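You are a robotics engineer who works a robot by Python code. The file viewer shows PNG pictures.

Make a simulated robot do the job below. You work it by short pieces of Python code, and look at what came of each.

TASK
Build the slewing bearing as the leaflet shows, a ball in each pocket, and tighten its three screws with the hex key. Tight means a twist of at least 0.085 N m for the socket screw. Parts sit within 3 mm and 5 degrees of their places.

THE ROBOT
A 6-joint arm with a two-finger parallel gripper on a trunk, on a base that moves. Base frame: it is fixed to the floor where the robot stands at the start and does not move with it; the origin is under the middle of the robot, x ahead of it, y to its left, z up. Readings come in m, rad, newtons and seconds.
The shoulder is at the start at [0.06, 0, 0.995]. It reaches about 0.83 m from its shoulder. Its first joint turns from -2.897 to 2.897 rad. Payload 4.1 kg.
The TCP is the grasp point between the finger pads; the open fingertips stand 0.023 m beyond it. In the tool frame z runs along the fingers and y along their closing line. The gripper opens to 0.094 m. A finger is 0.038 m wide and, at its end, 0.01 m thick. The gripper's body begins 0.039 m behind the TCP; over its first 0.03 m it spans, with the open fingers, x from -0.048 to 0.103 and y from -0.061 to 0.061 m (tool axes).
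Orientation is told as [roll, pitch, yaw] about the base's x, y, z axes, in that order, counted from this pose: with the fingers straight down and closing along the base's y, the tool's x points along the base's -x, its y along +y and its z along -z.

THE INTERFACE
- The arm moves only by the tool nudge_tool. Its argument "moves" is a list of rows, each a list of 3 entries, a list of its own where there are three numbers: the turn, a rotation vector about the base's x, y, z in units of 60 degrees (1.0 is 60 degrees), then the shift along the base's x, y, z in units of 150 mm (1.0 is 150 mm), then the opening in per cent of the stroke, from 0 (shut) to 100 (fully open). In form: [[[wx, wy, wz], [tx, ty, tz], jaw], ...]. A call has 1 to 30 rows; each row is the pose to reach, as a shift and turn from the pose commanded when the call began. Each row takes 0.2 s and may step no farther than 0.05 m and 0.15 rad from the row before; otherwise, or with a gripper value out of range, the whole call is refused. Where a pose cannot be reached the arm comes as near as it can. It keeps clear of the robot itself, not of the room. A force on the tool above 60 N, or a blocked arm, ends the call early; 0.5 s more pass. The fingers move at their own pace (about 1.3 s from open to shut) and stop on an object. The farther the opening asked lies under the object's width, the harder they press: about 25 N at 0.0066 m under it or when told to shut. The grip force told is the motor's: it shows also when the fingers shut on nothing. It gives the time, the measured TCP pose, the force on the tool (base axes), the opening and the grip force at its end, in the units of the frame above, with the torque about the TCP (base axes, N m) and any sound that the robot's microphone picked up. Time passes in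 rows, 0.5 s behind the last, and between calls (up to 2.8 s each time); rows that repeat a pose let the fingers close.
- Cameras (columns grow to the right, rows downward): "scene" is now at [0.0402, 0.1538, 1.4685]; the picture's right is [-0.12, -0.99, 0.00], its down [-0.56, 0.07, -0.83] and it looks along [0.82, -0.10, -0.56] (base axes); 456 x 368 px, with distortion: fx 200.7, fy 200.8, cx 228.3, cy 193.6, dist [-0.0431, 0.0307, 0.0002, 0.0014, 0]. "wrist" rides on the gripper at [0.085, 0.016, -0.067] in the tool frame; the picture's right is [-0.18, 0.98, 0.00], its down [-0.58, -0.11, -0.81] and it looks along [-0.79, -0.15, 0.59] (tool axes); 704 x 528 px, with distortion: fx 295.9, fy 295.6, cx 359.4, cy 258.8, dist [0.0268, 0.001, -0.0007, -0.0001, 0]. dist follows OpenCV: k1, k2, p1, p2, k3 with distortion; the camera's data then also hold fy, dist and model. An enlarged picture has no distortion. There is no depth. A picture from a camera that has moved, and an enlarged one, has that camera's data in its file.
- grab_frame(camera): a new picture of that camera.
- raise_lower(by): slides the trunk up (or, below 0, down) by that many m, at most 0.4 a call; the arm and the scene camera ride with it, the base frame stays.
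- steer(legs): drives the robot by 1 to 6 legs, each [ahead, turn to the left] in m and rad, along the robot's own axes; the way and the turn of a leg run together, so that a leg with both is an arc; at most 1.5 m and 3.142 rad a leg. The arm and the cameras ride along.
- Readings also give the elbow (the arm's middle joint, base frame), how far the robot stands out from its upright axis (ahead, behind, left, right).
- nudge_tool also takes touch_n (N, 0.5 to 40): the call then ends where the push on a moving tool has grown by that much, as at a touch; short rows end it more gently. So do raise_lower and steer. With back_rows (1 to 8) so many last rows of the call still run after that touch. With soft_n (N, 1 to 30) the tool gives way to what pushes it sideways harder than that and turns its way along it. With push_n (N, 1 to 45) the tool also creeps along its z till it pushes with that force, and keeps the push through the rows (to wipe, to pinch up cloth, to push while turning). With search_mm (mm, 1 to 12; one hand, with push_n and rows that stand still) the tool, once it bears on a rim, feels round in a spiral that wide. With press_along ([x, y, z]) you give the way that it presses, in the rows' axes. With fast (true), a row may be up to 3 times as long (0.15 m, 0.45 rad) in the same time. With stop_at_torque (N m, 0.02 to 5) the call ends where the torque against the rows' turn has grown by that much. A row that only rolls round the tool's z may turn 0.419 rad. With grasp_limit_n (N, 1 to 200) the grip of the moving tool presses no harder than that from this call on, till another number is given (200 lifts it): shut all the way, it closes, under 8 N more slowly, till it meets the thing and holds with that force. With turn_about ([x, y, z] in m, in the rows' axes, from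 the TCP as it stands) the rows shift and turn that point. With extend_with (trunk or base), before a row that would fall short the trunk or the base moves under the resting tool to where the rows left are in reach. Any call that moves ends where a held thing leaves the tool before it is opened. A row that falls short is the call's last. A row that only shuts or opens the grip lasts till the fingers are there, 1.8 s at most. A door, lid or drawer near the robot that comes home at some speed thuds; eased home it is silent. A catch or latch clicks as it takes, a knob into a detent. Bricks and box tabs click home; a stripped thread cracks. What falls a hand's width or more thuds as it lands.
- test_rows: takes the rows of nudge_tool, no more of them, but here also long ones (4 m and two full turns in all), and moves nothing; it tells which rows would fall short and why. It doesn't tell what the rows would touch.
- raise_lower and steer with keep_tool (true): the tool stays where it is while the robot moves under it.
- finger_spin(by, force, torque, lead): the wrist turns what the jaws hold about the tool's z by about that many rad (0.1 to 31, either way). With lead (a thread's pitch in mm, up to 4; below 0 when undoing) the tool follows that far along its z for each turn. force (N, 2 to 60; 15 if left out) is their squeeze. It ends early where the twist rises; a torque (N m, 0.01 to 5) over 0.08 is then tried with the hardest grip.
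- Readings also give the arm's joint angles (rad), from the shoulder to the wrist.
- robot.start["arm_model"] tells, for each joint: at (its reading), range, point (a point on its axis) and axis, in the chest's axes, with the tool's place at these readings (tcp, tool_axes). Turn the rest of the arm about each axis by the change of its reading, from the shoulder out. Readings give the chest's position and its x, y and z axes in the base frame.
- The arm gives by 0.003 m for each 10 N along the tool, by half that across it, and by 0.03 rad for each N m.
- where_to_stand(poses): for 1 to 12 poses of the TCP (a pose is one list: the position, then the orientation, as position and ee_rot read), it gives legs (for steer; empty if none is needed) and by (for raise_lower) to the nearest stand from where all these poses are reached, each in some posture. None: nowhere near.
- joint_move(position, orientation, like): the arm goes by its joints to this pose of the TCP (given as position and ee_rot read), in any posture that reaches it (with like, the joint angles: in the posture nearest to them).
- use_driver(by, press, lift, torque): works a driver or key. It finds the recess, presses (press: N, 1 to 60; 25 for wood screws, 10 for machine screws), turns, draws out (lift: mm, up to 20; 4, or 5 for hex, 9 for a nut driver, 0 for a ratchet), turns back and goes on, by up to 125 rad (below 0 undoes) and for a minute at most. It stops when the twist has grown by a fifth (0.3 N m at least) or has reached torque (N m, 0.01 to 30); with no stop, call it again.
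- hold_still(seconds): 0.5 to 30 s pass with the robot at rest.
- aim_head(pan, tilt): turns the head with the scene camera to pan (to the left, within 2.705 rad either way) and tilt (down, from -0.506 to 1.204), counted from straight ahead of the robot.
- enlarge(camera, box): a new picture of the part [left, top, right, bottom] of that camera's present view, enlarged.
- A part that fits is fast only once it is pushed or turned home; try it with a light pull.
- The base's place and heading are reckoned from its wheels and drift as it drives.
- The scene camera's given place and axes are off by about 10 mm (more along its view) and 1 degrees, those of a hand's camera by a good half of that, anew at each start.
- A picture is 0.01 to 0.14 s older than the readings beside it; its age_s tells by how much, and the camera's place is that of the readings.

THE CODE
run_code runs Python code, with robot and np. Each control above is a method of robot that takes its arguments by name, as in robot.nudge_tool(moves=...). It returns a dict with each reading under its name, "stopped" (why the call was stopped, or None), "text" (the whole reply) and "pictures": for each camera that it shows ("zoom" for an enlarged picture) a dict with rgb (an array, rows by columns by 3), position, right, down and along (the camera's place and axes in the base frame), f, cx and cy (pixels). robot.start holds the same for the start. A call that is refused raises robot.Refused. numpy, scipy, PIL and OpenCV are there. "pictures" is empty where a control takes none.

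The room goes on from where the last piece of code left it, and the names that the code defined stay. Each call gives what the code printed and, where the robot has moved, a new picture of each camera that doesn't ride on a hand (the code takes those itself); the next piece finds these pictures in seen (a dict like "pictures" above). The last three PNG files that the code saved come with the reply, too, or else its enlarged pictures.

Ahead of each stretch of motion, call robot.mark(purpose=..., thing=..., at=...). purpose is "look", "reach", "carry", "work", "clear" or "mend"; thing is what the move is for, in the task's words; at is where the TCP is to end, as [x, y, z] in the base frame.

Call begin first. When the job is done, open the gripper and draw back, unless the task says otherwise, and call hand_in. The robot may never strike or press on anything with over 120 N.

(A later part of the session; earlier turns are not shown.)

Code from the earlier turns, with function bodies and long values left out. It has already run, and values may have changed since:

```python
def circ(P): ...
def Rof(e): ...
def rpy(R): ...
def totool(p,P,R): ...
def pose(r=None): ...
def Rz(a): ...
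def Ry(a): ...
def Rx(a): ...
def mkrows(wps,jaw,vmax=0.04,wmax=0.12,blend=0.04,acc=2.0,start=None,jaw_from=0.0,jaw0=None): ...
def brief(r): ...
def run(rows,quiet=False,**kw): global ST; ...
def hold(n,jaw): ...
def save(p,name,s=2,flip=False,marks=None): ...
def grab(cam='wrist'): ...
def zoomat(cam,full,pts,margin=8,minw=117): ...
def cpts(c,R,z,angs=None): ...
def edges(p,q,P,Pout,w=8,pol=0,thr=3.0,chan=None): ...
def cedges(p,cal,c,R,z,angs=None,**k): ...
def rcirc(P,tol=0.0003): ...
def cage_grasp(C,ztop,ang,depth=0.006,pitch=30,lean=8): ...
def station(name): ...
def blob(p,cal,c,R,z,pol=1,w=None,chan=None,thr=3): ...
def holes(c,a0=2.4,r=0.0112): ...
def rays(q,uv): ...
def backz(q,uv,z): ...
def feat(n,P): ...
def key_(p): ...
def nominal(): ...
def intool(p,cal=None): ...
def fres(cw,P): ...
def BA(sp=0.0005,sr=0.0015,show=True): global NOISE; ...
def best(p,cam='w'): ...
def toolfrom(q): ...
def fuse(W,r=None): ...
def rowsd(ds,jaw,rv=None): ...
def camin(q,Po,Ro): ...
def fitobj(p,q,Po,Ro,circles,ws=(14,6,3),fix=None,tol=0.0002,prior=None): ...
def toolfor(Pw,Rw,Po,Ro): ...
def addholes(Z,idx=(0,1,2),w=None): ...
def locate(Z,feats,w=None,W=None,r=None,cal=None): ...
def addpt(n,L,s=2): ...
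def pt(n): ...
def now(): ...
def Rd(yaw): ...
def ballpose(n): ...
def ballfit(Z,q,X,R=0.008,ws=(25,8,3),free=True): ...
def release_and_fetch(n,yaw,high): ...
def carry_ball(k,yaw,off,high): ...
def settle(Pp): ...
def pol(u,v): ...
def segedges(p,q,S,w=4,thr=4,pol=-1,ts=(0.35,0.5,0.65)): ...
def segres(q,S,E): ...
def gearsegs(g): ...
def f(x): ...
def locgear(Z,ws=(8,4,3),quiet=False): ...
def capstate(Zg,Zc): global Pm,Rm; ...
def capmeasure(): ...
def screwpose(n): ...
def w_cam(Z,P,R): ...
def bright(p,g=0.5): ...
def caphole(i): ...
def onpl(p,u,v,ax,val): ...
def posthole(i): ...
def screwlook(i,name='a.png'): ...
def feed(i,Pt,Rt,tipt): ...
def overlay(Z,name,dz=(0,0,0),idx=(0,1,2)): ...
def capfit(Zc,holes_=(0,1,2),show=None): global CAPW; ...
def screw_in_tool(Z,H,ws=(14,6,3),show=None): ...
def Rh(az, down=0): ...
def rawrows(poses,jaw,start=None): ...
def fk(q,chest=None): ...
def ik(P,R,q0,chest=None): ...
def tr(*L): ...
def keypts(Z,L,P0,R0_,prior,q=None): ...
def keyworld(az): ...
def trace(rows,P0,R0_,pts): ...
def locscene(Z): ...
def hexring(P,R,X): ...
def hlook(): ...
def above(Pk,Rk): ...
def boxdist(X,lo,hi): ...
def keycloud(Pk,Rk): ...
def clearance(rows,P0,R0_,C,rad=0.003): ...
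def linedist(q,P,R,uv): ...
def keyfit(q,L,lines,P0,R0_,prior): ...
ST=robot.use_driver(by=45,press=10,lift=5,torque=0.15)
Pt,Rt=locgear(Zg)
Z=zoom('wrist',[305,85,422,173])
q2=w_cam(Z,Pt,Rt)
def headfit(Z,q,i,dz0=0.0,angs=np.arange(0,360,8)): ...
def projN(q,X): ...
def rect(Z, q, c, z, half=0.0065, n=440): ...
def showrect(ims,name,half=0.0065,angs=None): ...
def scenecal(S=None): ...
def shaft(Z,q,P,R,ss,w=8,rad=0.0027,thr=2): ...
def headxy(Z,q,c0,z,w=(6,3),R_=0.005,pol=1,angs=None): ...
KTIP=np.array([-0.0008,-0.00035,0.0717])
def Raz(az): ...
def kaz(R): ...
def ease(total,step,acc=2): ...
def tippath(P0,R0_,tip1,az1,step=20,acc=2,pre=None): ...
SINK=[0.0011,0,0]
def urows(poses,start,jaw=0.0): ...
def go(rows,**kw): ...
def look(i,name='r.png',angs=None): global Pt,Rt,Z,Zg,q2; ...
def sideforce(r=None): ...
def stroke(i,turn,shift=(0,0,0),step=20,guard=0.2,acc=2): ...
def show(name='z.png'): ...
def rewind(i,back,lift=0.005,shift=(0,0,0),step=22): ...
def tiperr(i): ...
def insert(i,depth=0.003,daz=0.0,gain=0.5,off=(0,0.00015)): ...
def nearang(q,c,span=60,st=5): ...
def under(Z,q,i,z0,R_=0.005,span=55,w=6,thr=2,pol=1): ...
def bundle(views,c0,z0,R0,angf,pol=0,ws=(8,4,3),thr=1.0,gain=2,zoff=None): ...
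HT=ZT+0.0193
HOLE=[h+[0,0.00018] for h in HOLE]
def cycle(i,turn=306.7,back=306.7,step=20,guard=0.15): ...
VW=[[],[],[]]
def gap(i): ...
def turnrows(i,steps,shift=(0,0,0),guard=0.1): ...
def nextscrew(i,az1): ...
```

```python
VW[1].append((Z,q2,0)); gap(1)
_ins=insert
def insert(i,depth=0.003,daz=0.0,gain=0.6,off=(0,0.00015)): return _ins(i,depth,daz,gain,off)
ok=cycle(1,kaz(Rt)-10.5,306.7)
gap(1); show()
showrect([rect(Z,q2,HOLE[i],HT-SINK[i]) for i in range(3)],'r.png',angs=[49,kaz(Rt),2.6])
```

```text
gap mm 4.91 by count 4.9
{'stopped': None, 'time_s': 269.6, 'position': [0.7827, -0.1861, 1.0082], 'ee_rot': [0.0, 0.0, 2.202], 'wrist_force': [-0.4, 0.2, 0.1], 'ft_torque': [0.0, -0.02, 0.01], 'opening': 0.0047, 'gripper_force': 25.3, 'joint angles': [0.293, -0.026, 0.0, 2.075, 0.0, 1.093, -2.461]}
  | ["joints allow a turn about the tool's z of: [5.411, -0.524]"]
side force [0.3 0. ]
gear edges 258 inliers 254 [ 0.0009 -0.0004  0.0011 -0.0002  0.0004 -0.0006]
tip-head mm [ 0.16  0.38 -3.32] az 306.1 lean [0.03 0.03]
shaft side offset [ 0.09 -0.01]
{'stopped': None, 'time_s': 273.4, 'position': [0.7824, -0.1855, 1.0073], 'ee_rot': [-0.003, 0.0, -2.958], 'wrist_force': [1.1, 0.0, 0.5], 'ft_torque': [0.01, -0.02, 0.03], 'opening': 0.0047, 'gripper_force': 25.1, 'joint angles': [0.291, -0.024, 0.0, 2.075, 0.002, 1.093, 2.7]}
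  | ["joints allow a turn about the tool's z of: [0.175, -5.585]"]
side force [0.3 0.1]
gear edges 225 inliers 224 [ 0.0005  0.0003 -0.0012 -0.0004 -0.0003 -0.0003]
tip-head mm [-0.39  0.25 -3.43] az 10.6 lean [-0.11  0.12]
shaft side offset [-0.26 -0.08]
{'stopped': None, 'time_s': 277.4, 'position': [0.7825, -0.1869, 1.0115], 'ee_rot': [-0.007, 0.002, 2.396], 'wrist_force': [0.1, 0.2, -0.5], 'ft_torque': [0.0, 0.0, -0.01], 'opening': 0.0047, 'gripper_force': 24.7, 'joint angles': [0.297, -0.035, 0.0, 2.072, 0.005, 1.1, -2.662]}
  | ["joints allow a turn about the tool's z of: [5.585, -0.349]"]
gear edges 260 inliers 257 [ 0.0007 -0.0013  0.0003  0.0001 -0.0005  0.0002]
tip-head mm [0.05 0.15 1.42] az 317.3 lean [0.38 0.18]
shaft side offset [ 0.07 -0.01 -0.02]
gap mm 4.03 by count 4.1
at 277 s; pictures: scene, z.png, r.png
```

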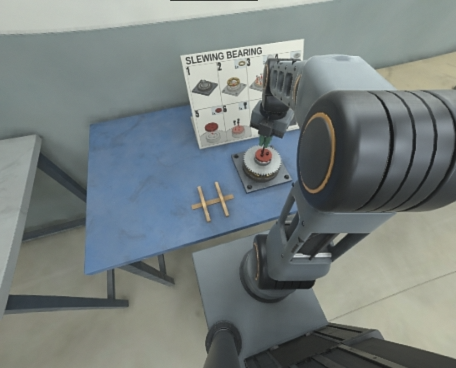

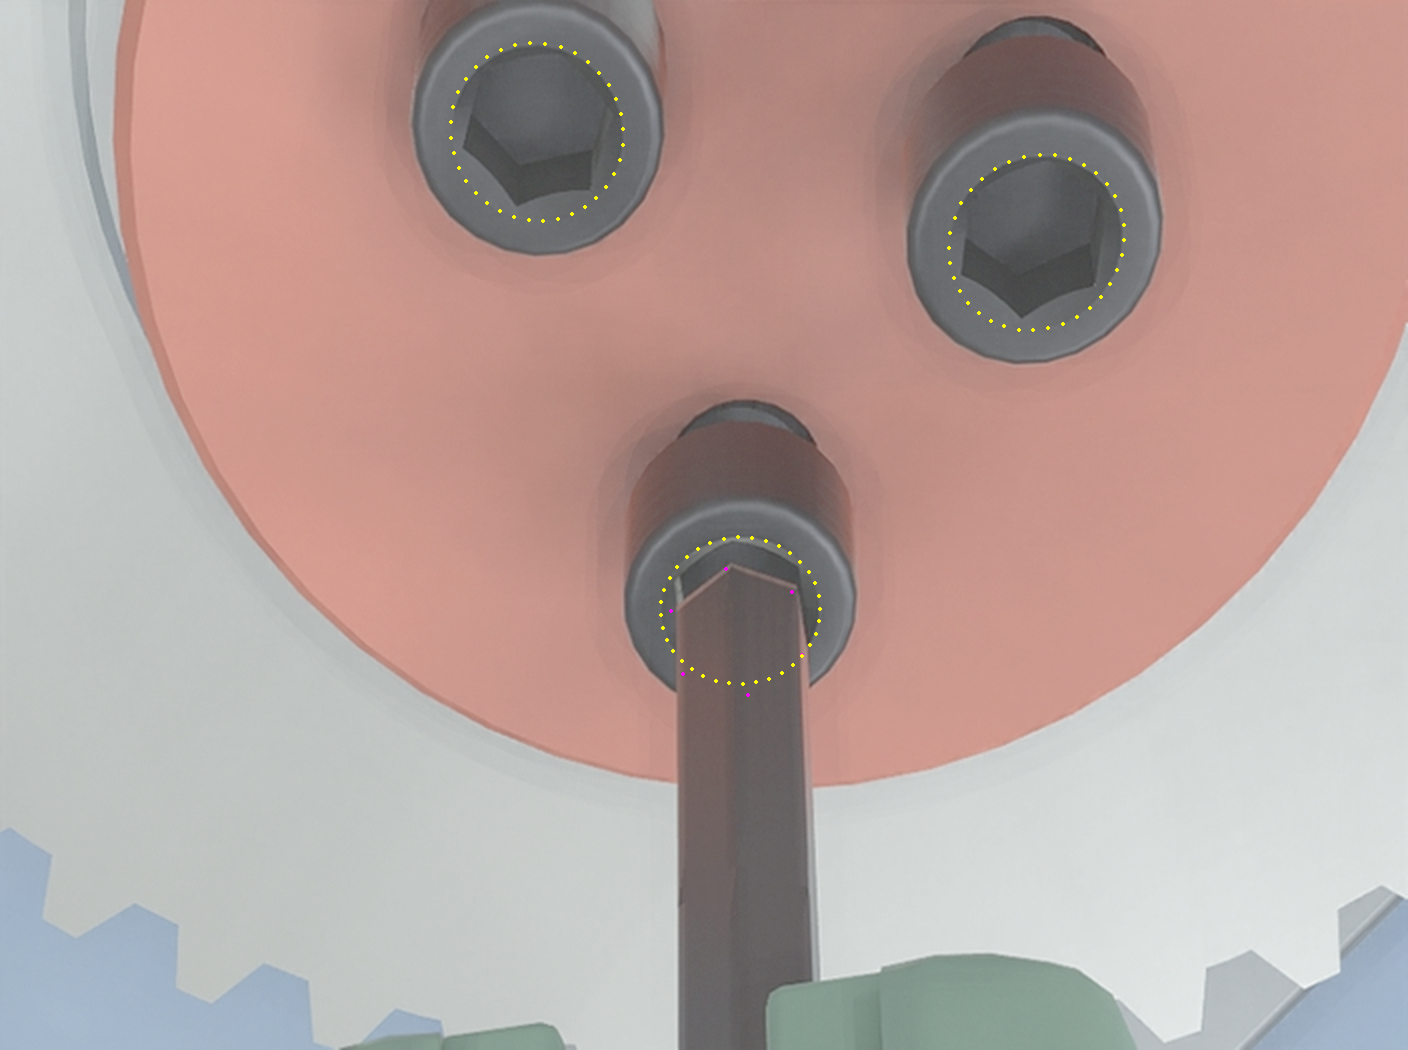

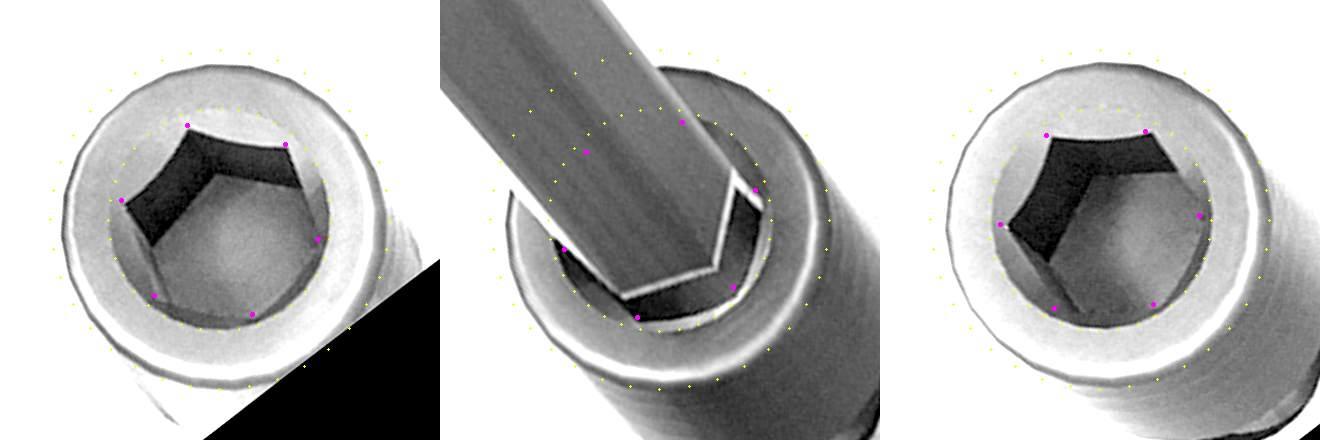

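```python
for k in range(4):
    ok=cycle(1,kaz(Rt)-10.5,306.7)
    if not ok: break
    g=gap(1)
show()
```

```text
{'stopped': None, 'time_s': 278.5, 'position': [0.783, -0.1863, 1.0069], 'ee_rot': [-0.006, -0.001, 2.393], 'wrist_force': [0.1, -0.1, 1.2], 'ft_torque': [-0.03, 0.0, -0.01], 'opening': 0.0047, 'gripper_force': 25.3, 'joint angles': [0.297, -0.028, 0.0, 2.08, 0.005, 1.087, -2.66]}
  | ["joints allow a turn about the tool's z of: [5.585, -0.349]"]
side force [-0.  -0.4]
gear edges 251 inliers 249 [-0.0004  0.0005  0.0008 -0.0003 -0.0008  0.0004]
tip-head mm [-0.08  0.36 -3.38] az 317.1 lean [0.3  0.24]
shaft side offset [ 0.22 -0.03]
{'stopped': None, 'time_s': 282.5, 'position': [0.7822, -0.1859, 1.007], 'ee_rot': [-0.003, 0.0, -2.957], 'wrist_force': [-0.7, -0.2, 0.0], 'ft_torque': [-0.01, 0.01, 0.01], 'opening': 0.0047, 'gripper_force': 25.1, 'joint angles': [0.293, -0.024, 0.0, 2.079, 0.003, 1.087, 2.697]}
  | ["joints allow a turn about the tool's z of: [0.175, -5.585]"]
side force [-0.1 -0.1]
gear edges 226 inliers 225 [-0.      0.0013 -0.001  -0.0002  0.0002  0.0003]
tip-head mm [-0.4   0.25 -3.67] az 10.7 lean [-0.    0.15]
shaft side offset [-0.1]
{'stopped': None, 'time_s': 286.4, 'position': [0.7823, -0.186, 1.0114], 'ee_rot': [-0.001, 0.0, 2.392], 'wrist_force': [0.8, -0.9, -0.9], 'ft_torque': [0.01, 0.02, 0.0], 'opening': 0.0047, 'gripper_force': 24.8, 'joint angles': [0.295, -0.03, 0.0, 2.068, 0.003, 1.103, -2.655]}
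  | ["joints allow a turn about the tool's z of: [5.585, -0.349]"]
gear edges 262 inliers 261 [0.0003 0.0008 0.0003 0.0001 0.0006 0.    ]
tip-head mm [-0.21  0.27  1.54] az 317.1 lean [0.04 0.13]
shaft side offset [-0.02 -0.02 -0.03]
gap mm 3.2 by count 3.26
{'stopped': None, 'time_s': 287.5, 'position': [0.7821, -0.1857, 1.0075], 'ee_rot': [-0.002, -0.001, 2.39], 'wrist_force': [0.2, 0.8, 0.4], 'ft_torque': [0.01, 0.0, 0.01], 'opening': 0.0047, 'gripper_force': 24.9, 'joint angles': [0.295, -0.024, 0.0, 2.077, 0.003, 1.091, -2.653]}
  | ["joints allow a turn about the tool's z of: [5.585, -0.349]"]
side force [-0.   0.1]
gear edges 247 inliers 246 [-0.0001  0.0007 -0.0009  0.0004  0.0001 -0.0005]
tip-head mm [-0.07  0.35 -2.76] az 316.9 lean [0.03 0.16]
shaft side offset [ 0.15  0.27 -0.03]
{'stopped': None, 'time_s': 291.5, 'position': [0.7816, -0.1856, 1.0069], 'ee_rot': [-0.005, 0.006, -2.957], 'wrist_force': [-0.5, -1.1, -0.3], 'ft_torque': [-0.03, 0.01, 0.01], 'opening': 0.0047, 'gripper_force': 24.9, 'joint angles': [0.295, -0.026, 0.0, 2.08, 0.007, 1.084, 2.69]}
  | ["joints allow a turn about the tool's z of: [0.175, -5.585]"]
side force [-0.1 -0.4]
gear edges 223 inliers 223 [-0.0002 -0.0005  0.0004  0.0003  0.0007  0.0001]
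tip-head mm [-0.41  0.29 -3.07] az 10.7 lean [0.19 0.34]
shaft side offset [-0.28 -0.09]
{'stopped': None, 'time_s': 295.4, 'position': [0.7833, -0.1867, 1.0105], 'ee_rot': [-0.007, 0.002, 2.395], 'wrist_force': [0.0, 0.4, -0.5], 'ft_torque': [0.02, -0.03, 0.01], 'opening': 0.0047, 'gripper_force': 24.9, 'joint angles': [0.295, -0.033, 0.0, 2.075, 0.005, 1.094, -2.66]}
  | ["joints allow a turn about the tool's z of: [5.585, -0.349]"]
gear edges 254 inliers 250 [ 0.0001 -0.0016 -0.0004 -0.0009 -0.0004 -0.0005]
tip-head mm [-0.09  0.61  1.08] az 317.2 lean [0.34 0.19]
shaft side offset [-0.02 -0.02 -0.02]
gap mm 2.35 by count 2.43
{'stopped': None, 'time_s': 296.4, 'position': [0.7819, -0.1865, 1.0074], 'ee_rot': [-0.007, 0.0, 2.394], 'wrist_force': [0.2, 0.8, 3.8], 'ft_torque': [0.12, 0.05, 0.01], 'opening': 0.0047, 'gripper_force': 24.7, 'joint angles': [0.298, -0.028, 0.0, 2.077, 0.009, 1.087, -2.662]}
  | ["joints allow a turn about the tool's z of: [5.585, -0.349]"]
side force [-0.7  1.7]
gear edges 249 inliers 248 [ 0.0007  0.001   0.001  -0.0007 -0.0007 -0.0004]
tip-head mm [ 0.03  0.32 -1.33] az 317.1 lean [0.29 0.34]
shaft side offset [-0.14 -0.03 -0.03]
{'stopped': None, 'time_s': 300.4, 'position': [0.7825, -0.1869, 1.005], 'ee_rot': [-0.004, -0.001, -2.959], 'wrist_force': [0.2, -0.5, -0.5], 'ft_torque': [-0.05, -0.05, 0.03], 'opening': 0.0047, 'gripper_force': 25.0, 'joint angles': [0.293, -0.019, 0.0, 2.079, 0.003, 1.086, 2.697]}
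  | ["joints allow a turn about the tool's z of: [0.175, -5.585]"]
side force [ 0.7 -0.7]
gear edges 223 inliers 223 [-0.0005  0.0016  0.0013  0.0011 -0.0006 -0.0001]
tip-head mm [-0.42  0.26 -3.7 ] az 10.5 lean [-0.12  0.29]
shaft side offset [-0.1]
{'stopped': None, 'time_s': 304.4, 'position': [0.7802, -0.1868, 1.0102], 'ee_rot': [-0.004, 0.003, 2.395], 'wrist_force': [0.2, 0.6, 0.5], 'ft_torque': [-0.03, -0.01, -0.01], 'opening': 0.0047, 'gripper_force': 24.6, 'joint angles': [0.295, -0.033, 0.0, 2.079, 0.003, 1.091, -2.658]}
  | ["joints allow a turn about the tool's z of: [5.585, -0.349]"]
gear edges 255 inliers 252 [-0.0008  0.0009  0.0015  0.0004 -0.0007 -0.0003]
tip-head mm [-0.32  0.35  1.41] az 317.2 lean [0.41 0.11]
shaft side offset [-0.02 -0.02 -0.02]
gap mm 1.52 by count 1.6
{'stopped': None, 'time_s': 305.5, 'position': [0.7821, -0.1857, 1.0053], 'ee_rot': [-0.006, 0.005, 2.392], 'wrist_force': [0.7, 0.2, -0.6], 'ft_torque': [0.01, -0.06, -0.01], 'opening': 0.0047, 'gripper_force': 25.5, 'joint angles': [0.295, -0.03, 0.0, 2.087, 0.003, 1.077, -2.655]}
  | ["joints allow a turn about the tool's z of: [5.585, -0.349]"]
side force [0.8 0.1]
gear edges 243 inliers 240 [-0.0007 -0.0001  0.0005 -0.0001  0.0003  0.0005]
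tip-head mm [-0.18  0.45 -2.92] az 317.0 lean [0.48 0.09]
shaft side offset [ 0.17  0.28 -0.02]
{'stopped': None, 'time_s': 309.5, 'position': [0.7826, -0.1856, 1.005], 'ee_rot': [-0.002, -0.001, -2.958], 'wrist_force': [-1.0, -0.3, -0.5], 'ft_torque': [0.02, 0.01, 0.03], 'opening': 0.0047, 'gripper_force': 25.3, 'joint angles': [0.293, -0.019, 0.0, 2.08, 0.002, 1.086, 2.697]}
  | ["joints allow a turn about the tool's z of: [0.175, -5.585]"]
side force [-0.1  0.3]
gear edges 223 inliers 223 [ 0.0003 -0.0001 -0.0003 -0.0004  0.0006 -0.0009]
tip-head mm [-0.4   0.21 -3.03] az 10.6 lean [-0.15  0.17]
shaft side offset [-0.21  0.13 -0.04]
{'stopped': None, 'time_s': 313.4, 'position': [0.783, -0.1865, 1.0094], 'ee_rot': [-0.005, -0.004, 2.394], 'wrist_force': [-0.3, -0.3, 0.5], 'ft_torque': [0.02, 0.0, -0.02], 'opening': 0.0047, 'gripper_force': 25.5, 'joint angles': [0.297, -0.026, 0.0, 2.073, 0.007, 1.094, -2.66]}
  | ["joints allow a turn about the tool's z of: [5.585, -0.349]"]
gear edges 251 inliers 251 [ 0.0005 -0.0006  0.0005 -0.0001 -0.0006 -0.0004]
tip-head mm [ 0.4  -0.02  1.15] az 317.2 lean [0.1  0.31]
shaft side offset [ 0.23 -0.01 -0.01]
gap mm 0.67 by count 0.76
at 313 s; pictures: scene, z.png
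```

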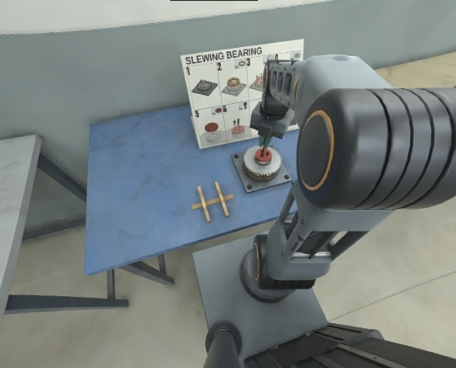

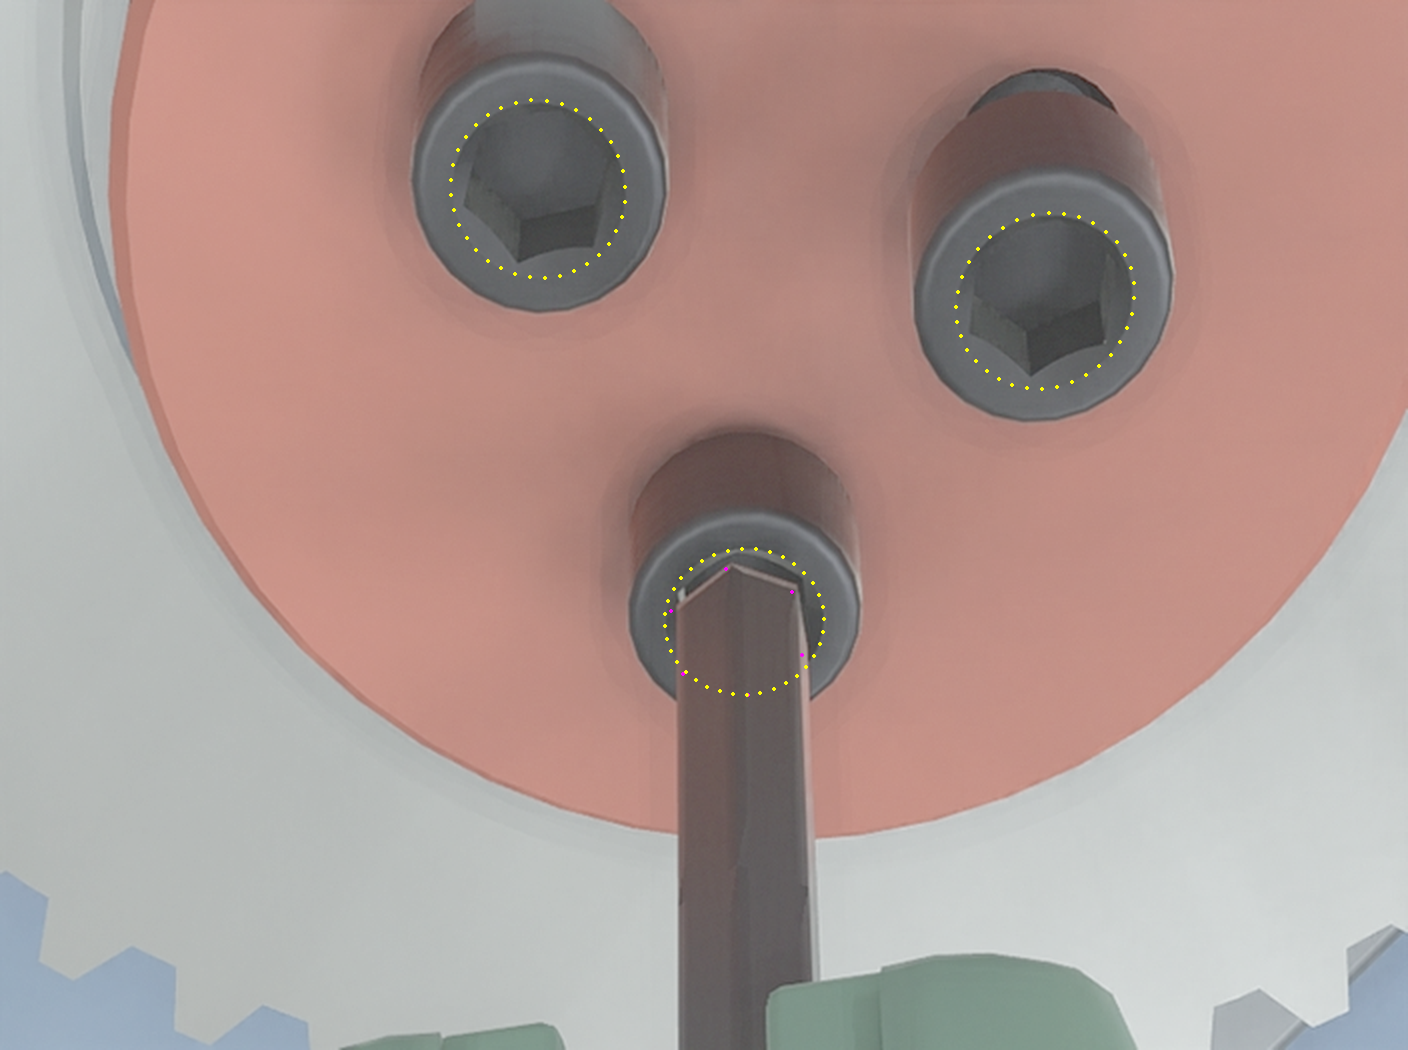

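```python
insert(1,depth=0.0035,off=(-0.0001,0.0002)); look(1)
if tiperr(1)[2]<-0.0012 and not ST['stopped']:
    f=sideforce(); f=np.where(np.abs(f)>0.5,f,0)
    t=turnrows(1,[7,14]+[20]*8+[15,10,7]+[5.5]*17,shift=np.r_[f*0.00025,-0.0002],guard=0.11)
    SINK[1]+=(t-6.7)/360*0.001
    look(1); print(SINK)
show()
```

```text
{'stopped': None, 'time_s': 314.5, 'position': [0.7826, -0.1858, 1.0045], 'ee_rot': [-0.008, 0.0, 2.39], 'wrist_force': [0.7, -0.2, 0.6], 'ft_torque': [0.01, -0.07, -0.01], 'opening': 0.0047, 'gripper_force': 24.8, 'joint angles': [0.297, -0.024, 0.0, 2.086, 0.007, 1.079, -2.656]}
  | ["joints allow a turn about the tool's z of: [5.585, -0.349]"]
side force [1.  0.1]
gear edges 242 inliers 238 [-0.001   0.0001 -0.0002 -0.0002 -0.0001  0.0002]
tip-head mm [-0.19  0.45 -3.25] az 317.0 lean [0.23 0.28]
shaft side offset [ 0.21 -0.02]
{'stopped': None, 'time_s': 320.9, 'position': [0.7814, -0.1859, 1.0022], 'ee_rot': [-0.002, 0.004, -2.956], 'wrist_force': [-0.4, -0.2, 0.1], 'ft_torque': [-0.01, -0.02, 0.04], 'opening': 0.0047, 'gripper_force': 25.4, 'joint angles': [0.293, -0.023, 0.0, 2.086, 0.003, 1.075, 2.693]}
  | ["joints allow a turn about the tool's z of: [0.175, -5.585]"]
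turned 306.5 of 306.5 side force [ 0.3 -0.1]
gear edges 219 inliers 218 [ 0.0003  0.0022 -0.0008  0.0008 -0.0004  0.0011]
tip-head mm [-0.44  0.25 -3.62] az 10.8 lean [0.17 0.16]
shaft side offset [-0.26  0.08 -0.09]
[0.005, np.float64(0.004968839626088515), 0]
at 321 s; pictures: scene, z.png
```

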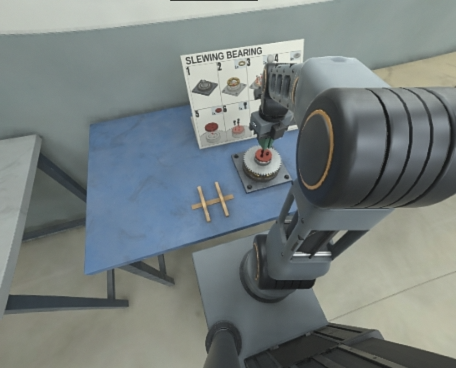

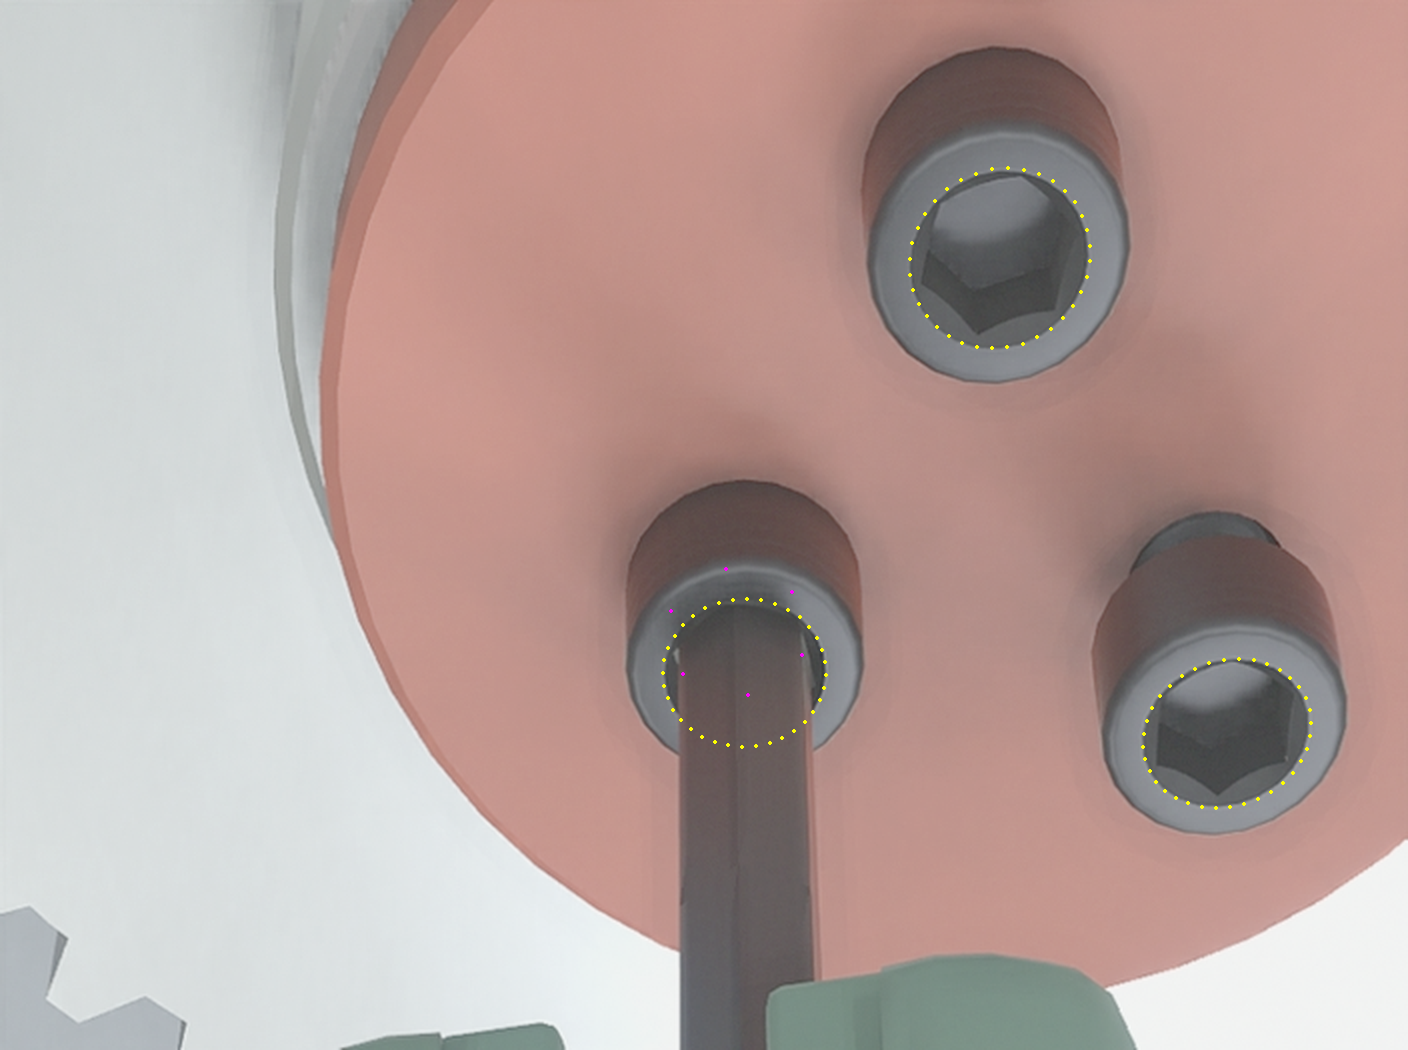

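```python
def reset(i,back):
    az0=kaz(Rt); R0_=Raz(az0); lift=0.0015-tiperr(i)[2]
    L=[(0.0,az0+3),(lift*0.55,az0+4),(lift+0.0005,az0+4)]+[(lift+0.0005*(1-s),az0+4+(back-4)*s) for s in ease(back-4,22,2)]
    rows=urows([(np.array([0,0,z])-Raz(a_)@KTIP,Raz(a_)) for z,a_ in L],(-R0_@KTIP,R0_))
    robot.mark(purpose='work',thing='screw',at=[float(x) for x in Pt+np.array(rows[-1][1])*0.15]); run(rows)
reset(1,66.7); look(1)
insert(1,depth=0.0035,off=(-0.0002,0.0001)); look(1)
if tiperr(1)[2]<-0.0012 and not ST['stopped']:
    f=sideforce(); f=np.where(np.abs(f)>0.5,f,0)
    t=turnrows(1,[4,4]+[2.5]*24,shift=np.r_[f*0.00025,-0.0002],guard=0.12)
    look(1)
show()
```

```text
{'stopped': None, 'time_s': 322.8, 'position': [0.7825, -0.1851, 1.0093], 'ee_rot': [-0.006, -0.001, -1.79], 'wrist_force': [-0.2, -0.3, 0.4], 'ft_torque': [-0.03, 0.02, -0.01], 'opening': 0.0047, 'gripper_force': 25.2, 'joint angles': [0.286, -0.024, 0.0, 2.073, -0.003, 1.098, 1.536]}
  | ["joints allow a turn about the tool's z of: [1.396, -4.538]"]
gear edges 220 inliers 220 [-0.0014 -0.0008  0.0022  0.0002  0.0005  0.0006]
tip-head mm [-0.3   0.15  1.72] az 77.5 lean [-0.28 -0.11]
shaft side offset [-0.19 -0.05 -0.05]
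{'stopped': None, 'time_s': 323.9, 'position': [0.7831, -0.1852, 1.0033], 'ee_rot': [-0.003, -0.004, -1.794], 'wrist_force': [0.1, -0.2, -0.2], 'ft_torque': [-0.06, 0.01, 0.0], 'opening': 0.0047, 'gripper_force': 25.0, 'joint angles': [0.286, -0.019, 0.0, 2.082, -0.005, 1.084, 1.541]}
  | ["joints allow a turn about the tool's z of: [1.396, -4.538]"]
side force [-0.1 -0.8]
gear edges 214 inliers 214 [-0.0007  0.0002  0.0026 -0.0002 -0.0007 -0.    ]
tip-head mm [-0.41 -0.15 -3.36] az 77.3 lean [-0.32 -0.16]
shaft side offset [-0.04]
{'stopped': 'stopped in row 11: the torque grew by the amount asked; the commanded pose is now the measured one', 'time_s': 327.5, 'position': [0.7828, -0.1866, 1.0027], 'ee_rot': [-0.005, 0.001, -2.287], 'wrist_force': [0.5, 0.8, -0.3], 'ft_torque': [-0.01, -0.05, 0.05], 'opening': 0.0047, 'gripper_force': 24.8, 'joint angles': [0.291, -0.019, 0.0, 2.084, 0.003, 1.079, 2.026]}
  | ["joints allow a turn about the tool's z of: [0.873, -4.887]", 'stopped in row 11: the torque grew by the amount asked; the commanded pose is now the measured one']
turned 27.8 of 68.0 side force [ 0.7 -0.1]
gear edges 202 inliers 202 [ 0.001  -0.0008  0.0017  0.0002  0.      0.0004]
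tip-head mm [-0.4  -0.13 -3.82] az 49.0 lean [-0.06  0.15]
shaft side offset [-0.14 -0.12 -0.12]
at 328 s; pictures: scene, z.png
```

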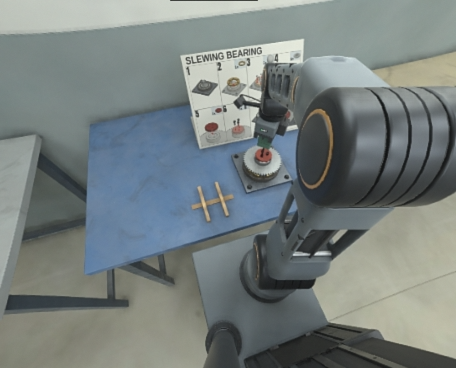

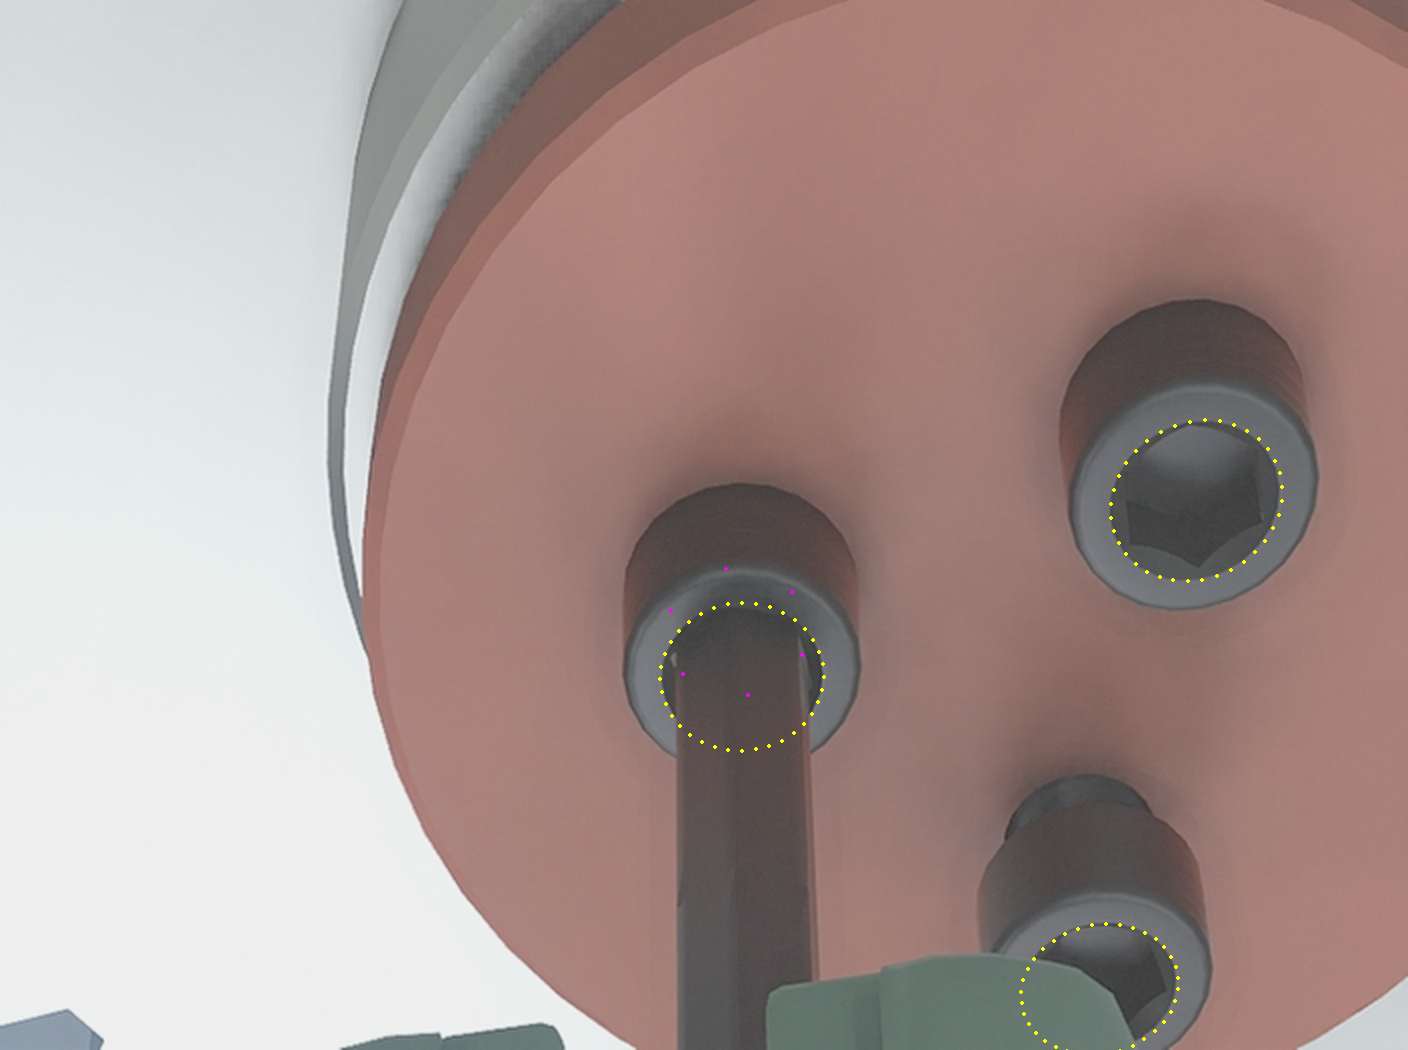

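```python
t=turnrows(1,[1.1]*5,guard=0.2)
SINK[1]=0.005; look(1)
```

```text
{'stopped': None, 'time_s': 329.2, 'position': [0.7829, -0.1866, 1.0027], 'ee_rot': [-0.004, -0.001, -2.38], 'wrist_force': [-0.3, -0.8, 0.1], 'ft_torque': [0.03, -0.05, 0.16], 'opening': 0.0047, 'gripper_force': 24.9, 'joint angles': [0.291, -0.019, 0.0, 2.084, 0.002, 1.079, 2.121]}
  | ["joints allow a turn about the tool's z of: [0.873, -5.061]"]
turned 5.4 of 5.5 side force [0.7 0.4]
gear edges 208 inliers 208 [-0.0008  0.0013  0.0005  0.0007 -0.0006 -0.0001]
tip-head mm [-0.4  -0.1  -3.77] az 43.7 lean [-0.07  0.17]
shaft side offset [-0.15 -0.13 -0.13]
at 329 s; pictures: scene, 545_zoom.png, 546_zoom.png
```

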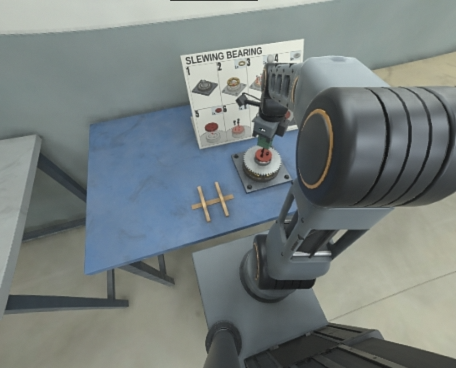

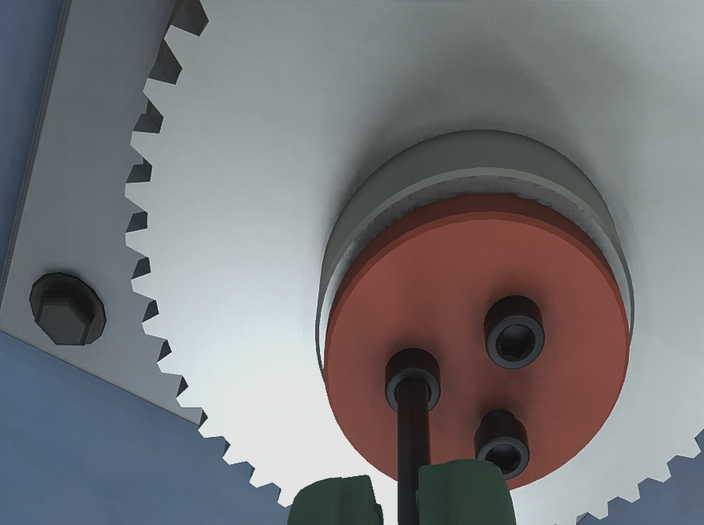

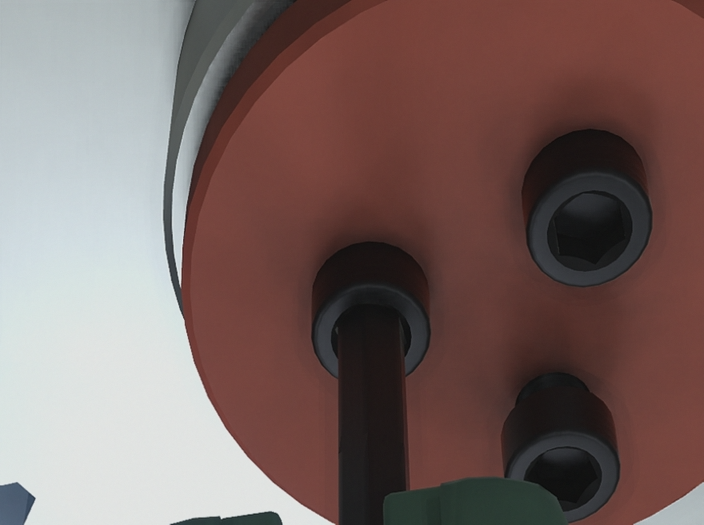

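```python
def nextscrew(i,az1):
    az0=kaz(Rt); R0_=Raz(az0); tip=Pt+Rt@KTIP; up=HT+0.003-tip[2]; d=np.r_[HOLE[i]+[-0.0002,0.0001]-tip[:2],0]
    for step in (22,18,14,10):
        L=[(np.zeros(3),az0+5),(np.array([0,0,0.003]),az0+6),(np.array([0,0,0.0065]),az0+6),(np.array([0,0,up-0.001]),az0+8)]
        for s in ease(az1-az0-8,step,2):
            z=up-0.0013*max(0,(s-0.7)/0.3)
            L.append((np.array([0,0,z])+d*s,az0+8+(az1-az0-8)*s))
        rows=urows([(p-Raz(a_)@KTIP,Raz(a_)) for p,a_ in L],(-R0_@KTIP,R0_))
        robot.mark(purpose='reach',thing='screw',at=[float(x) for x in Pt+np.array(rows[-1][1])*0.15])
        try: run(rows); print('step',step); return
        except robot.Refused as e: print(step,e)
nextscrew(2,302.6); look(2); VW[2].append((Z,q2,0)); gap(2)
show('z0.png')
if np.linalg.norm(tiperr(2)[:2])<0.0012:
    ok=cycle(2,kaz(Rt)-10.5,306.7); gap(2)
show()
showrect([rect(Z,q2,HOLE[i],HT-SINK[i]) for i in range(3)],'r.png',angs=[49,51.4,kaz(Rt)])
```

```text
{'stopped': None, 'time_s': 333.1, 'position': [0.7833, -0.2061, 1.0141], 'ee_rot': [-0.004, 0.0, 2.138], 'wrist_force': [0.1, -0.1, -1.4], 'ft_torque': [0.02, 0.0, 0.03], 'opening': 0.0047, 'gripper_force': 24.9, 'joint angles': [0.347, -0.014, 0.0, 2.046, 0.003, 1.11, -2.454]}
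  | ["joints allow a turn about the tool's z of: [5.411, -0.524]"]
step 22
gear edges 352 inliers 352 [-0.     -0.0011  0.0029  0.0005  0.0011 -0.0002]
tip-head mm [0.07 0.43 1.76] az 302.4 lean [0.16 0.13]
shaft side offset [ 0.03  0.03 -0.  ]
gap mm 5.03 by count 4.9
{'stopped': None, 'time_s': 334.3, 'position': [0.7823, -0.2064, 1.0076], 'ee_rot': [-0.004, 0.0, 2.136], 'wrist_force': [-0.5, 0.8, 1.4], 'ft_torque': [0.05, -0.04, 0.02], 'opening': 0.0047, 'gripper_force': 25.2, 'joint angles': [0.349, -0.009, 0.0, 2.056, 0.005, 1.094, -2.454]}
  | ["joints allow a turn about the tool's z of: [5.411, -0.524]"]
side force [0.6 0.7]
gear edges 349 inliers 349 [-0.0006  0.0005  0.0004  0.0001 -0.0003  0.0001]
tip-head mm [-0.19  0.4  -3.53] az 302.4 lean [0.15 0.2 ]
shaft side offset [0.12 0.01]
{'stopped': None, 'time_s': 338.1, 'position': [0.7828, -0.2052, 1.0065], 'ee_rot': [-0.005, -0.004, -2.956], 'wrist_force': [-1.4, -0.1, -0.3], 'ft_torque': [0.03, 0.06, -0.02], 'opening': 0.0047, 'gripper_force': 25.0, 'joint angles': [0.344, -0.003, 0.0, 2.053, 0.002, 1.096, 2.642]}
  | ["joints allow a turn about the tool's z of: [0.349, -5.585]"]
side force [-0.8  0.4]
gear edges 301 inliers 297 [ 0.      0.0007 -0.0009 -0.      0.0012  0.0006]
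tip-head mm [-0.42  0.18 -3.71] az 10.7 lean [-0.17  0.19]
shaft side offset [-0.13  0.02]
{'stopped': None, 'time_s': 342.0, 'position': [0.7821, -0.2057, 1.0132], 'ee_rot': [-0.005, 0.0, 2.397], 'wrist_force': [0.0, 0.5, 0.2], 'ft_torque': [0.04, 0.0, 0.02], 'opening': 0.0047, 'gripper_force': 24.9, 'joint angles': [0.347, -0.016, 0.0, 2.049, 0.005, 1.107, -2.714]}
  | ["joints allow a turn about the tool's z of: [5.585, -0.175]"]
gear edges 355 inliers 355 [ 0.0008  0.0023  0.0018 -0.     -0.0006 -0.0001]
tip-head mm [-0.18  0.3   2.01] az 317.3 lean [0.27 0.18]
shaft side offset [-0.   -0.   -0.01]
gap mm 4.2 by count 4.11
at 342 s; pictures: scene, z0.png, z.png, r.png
```

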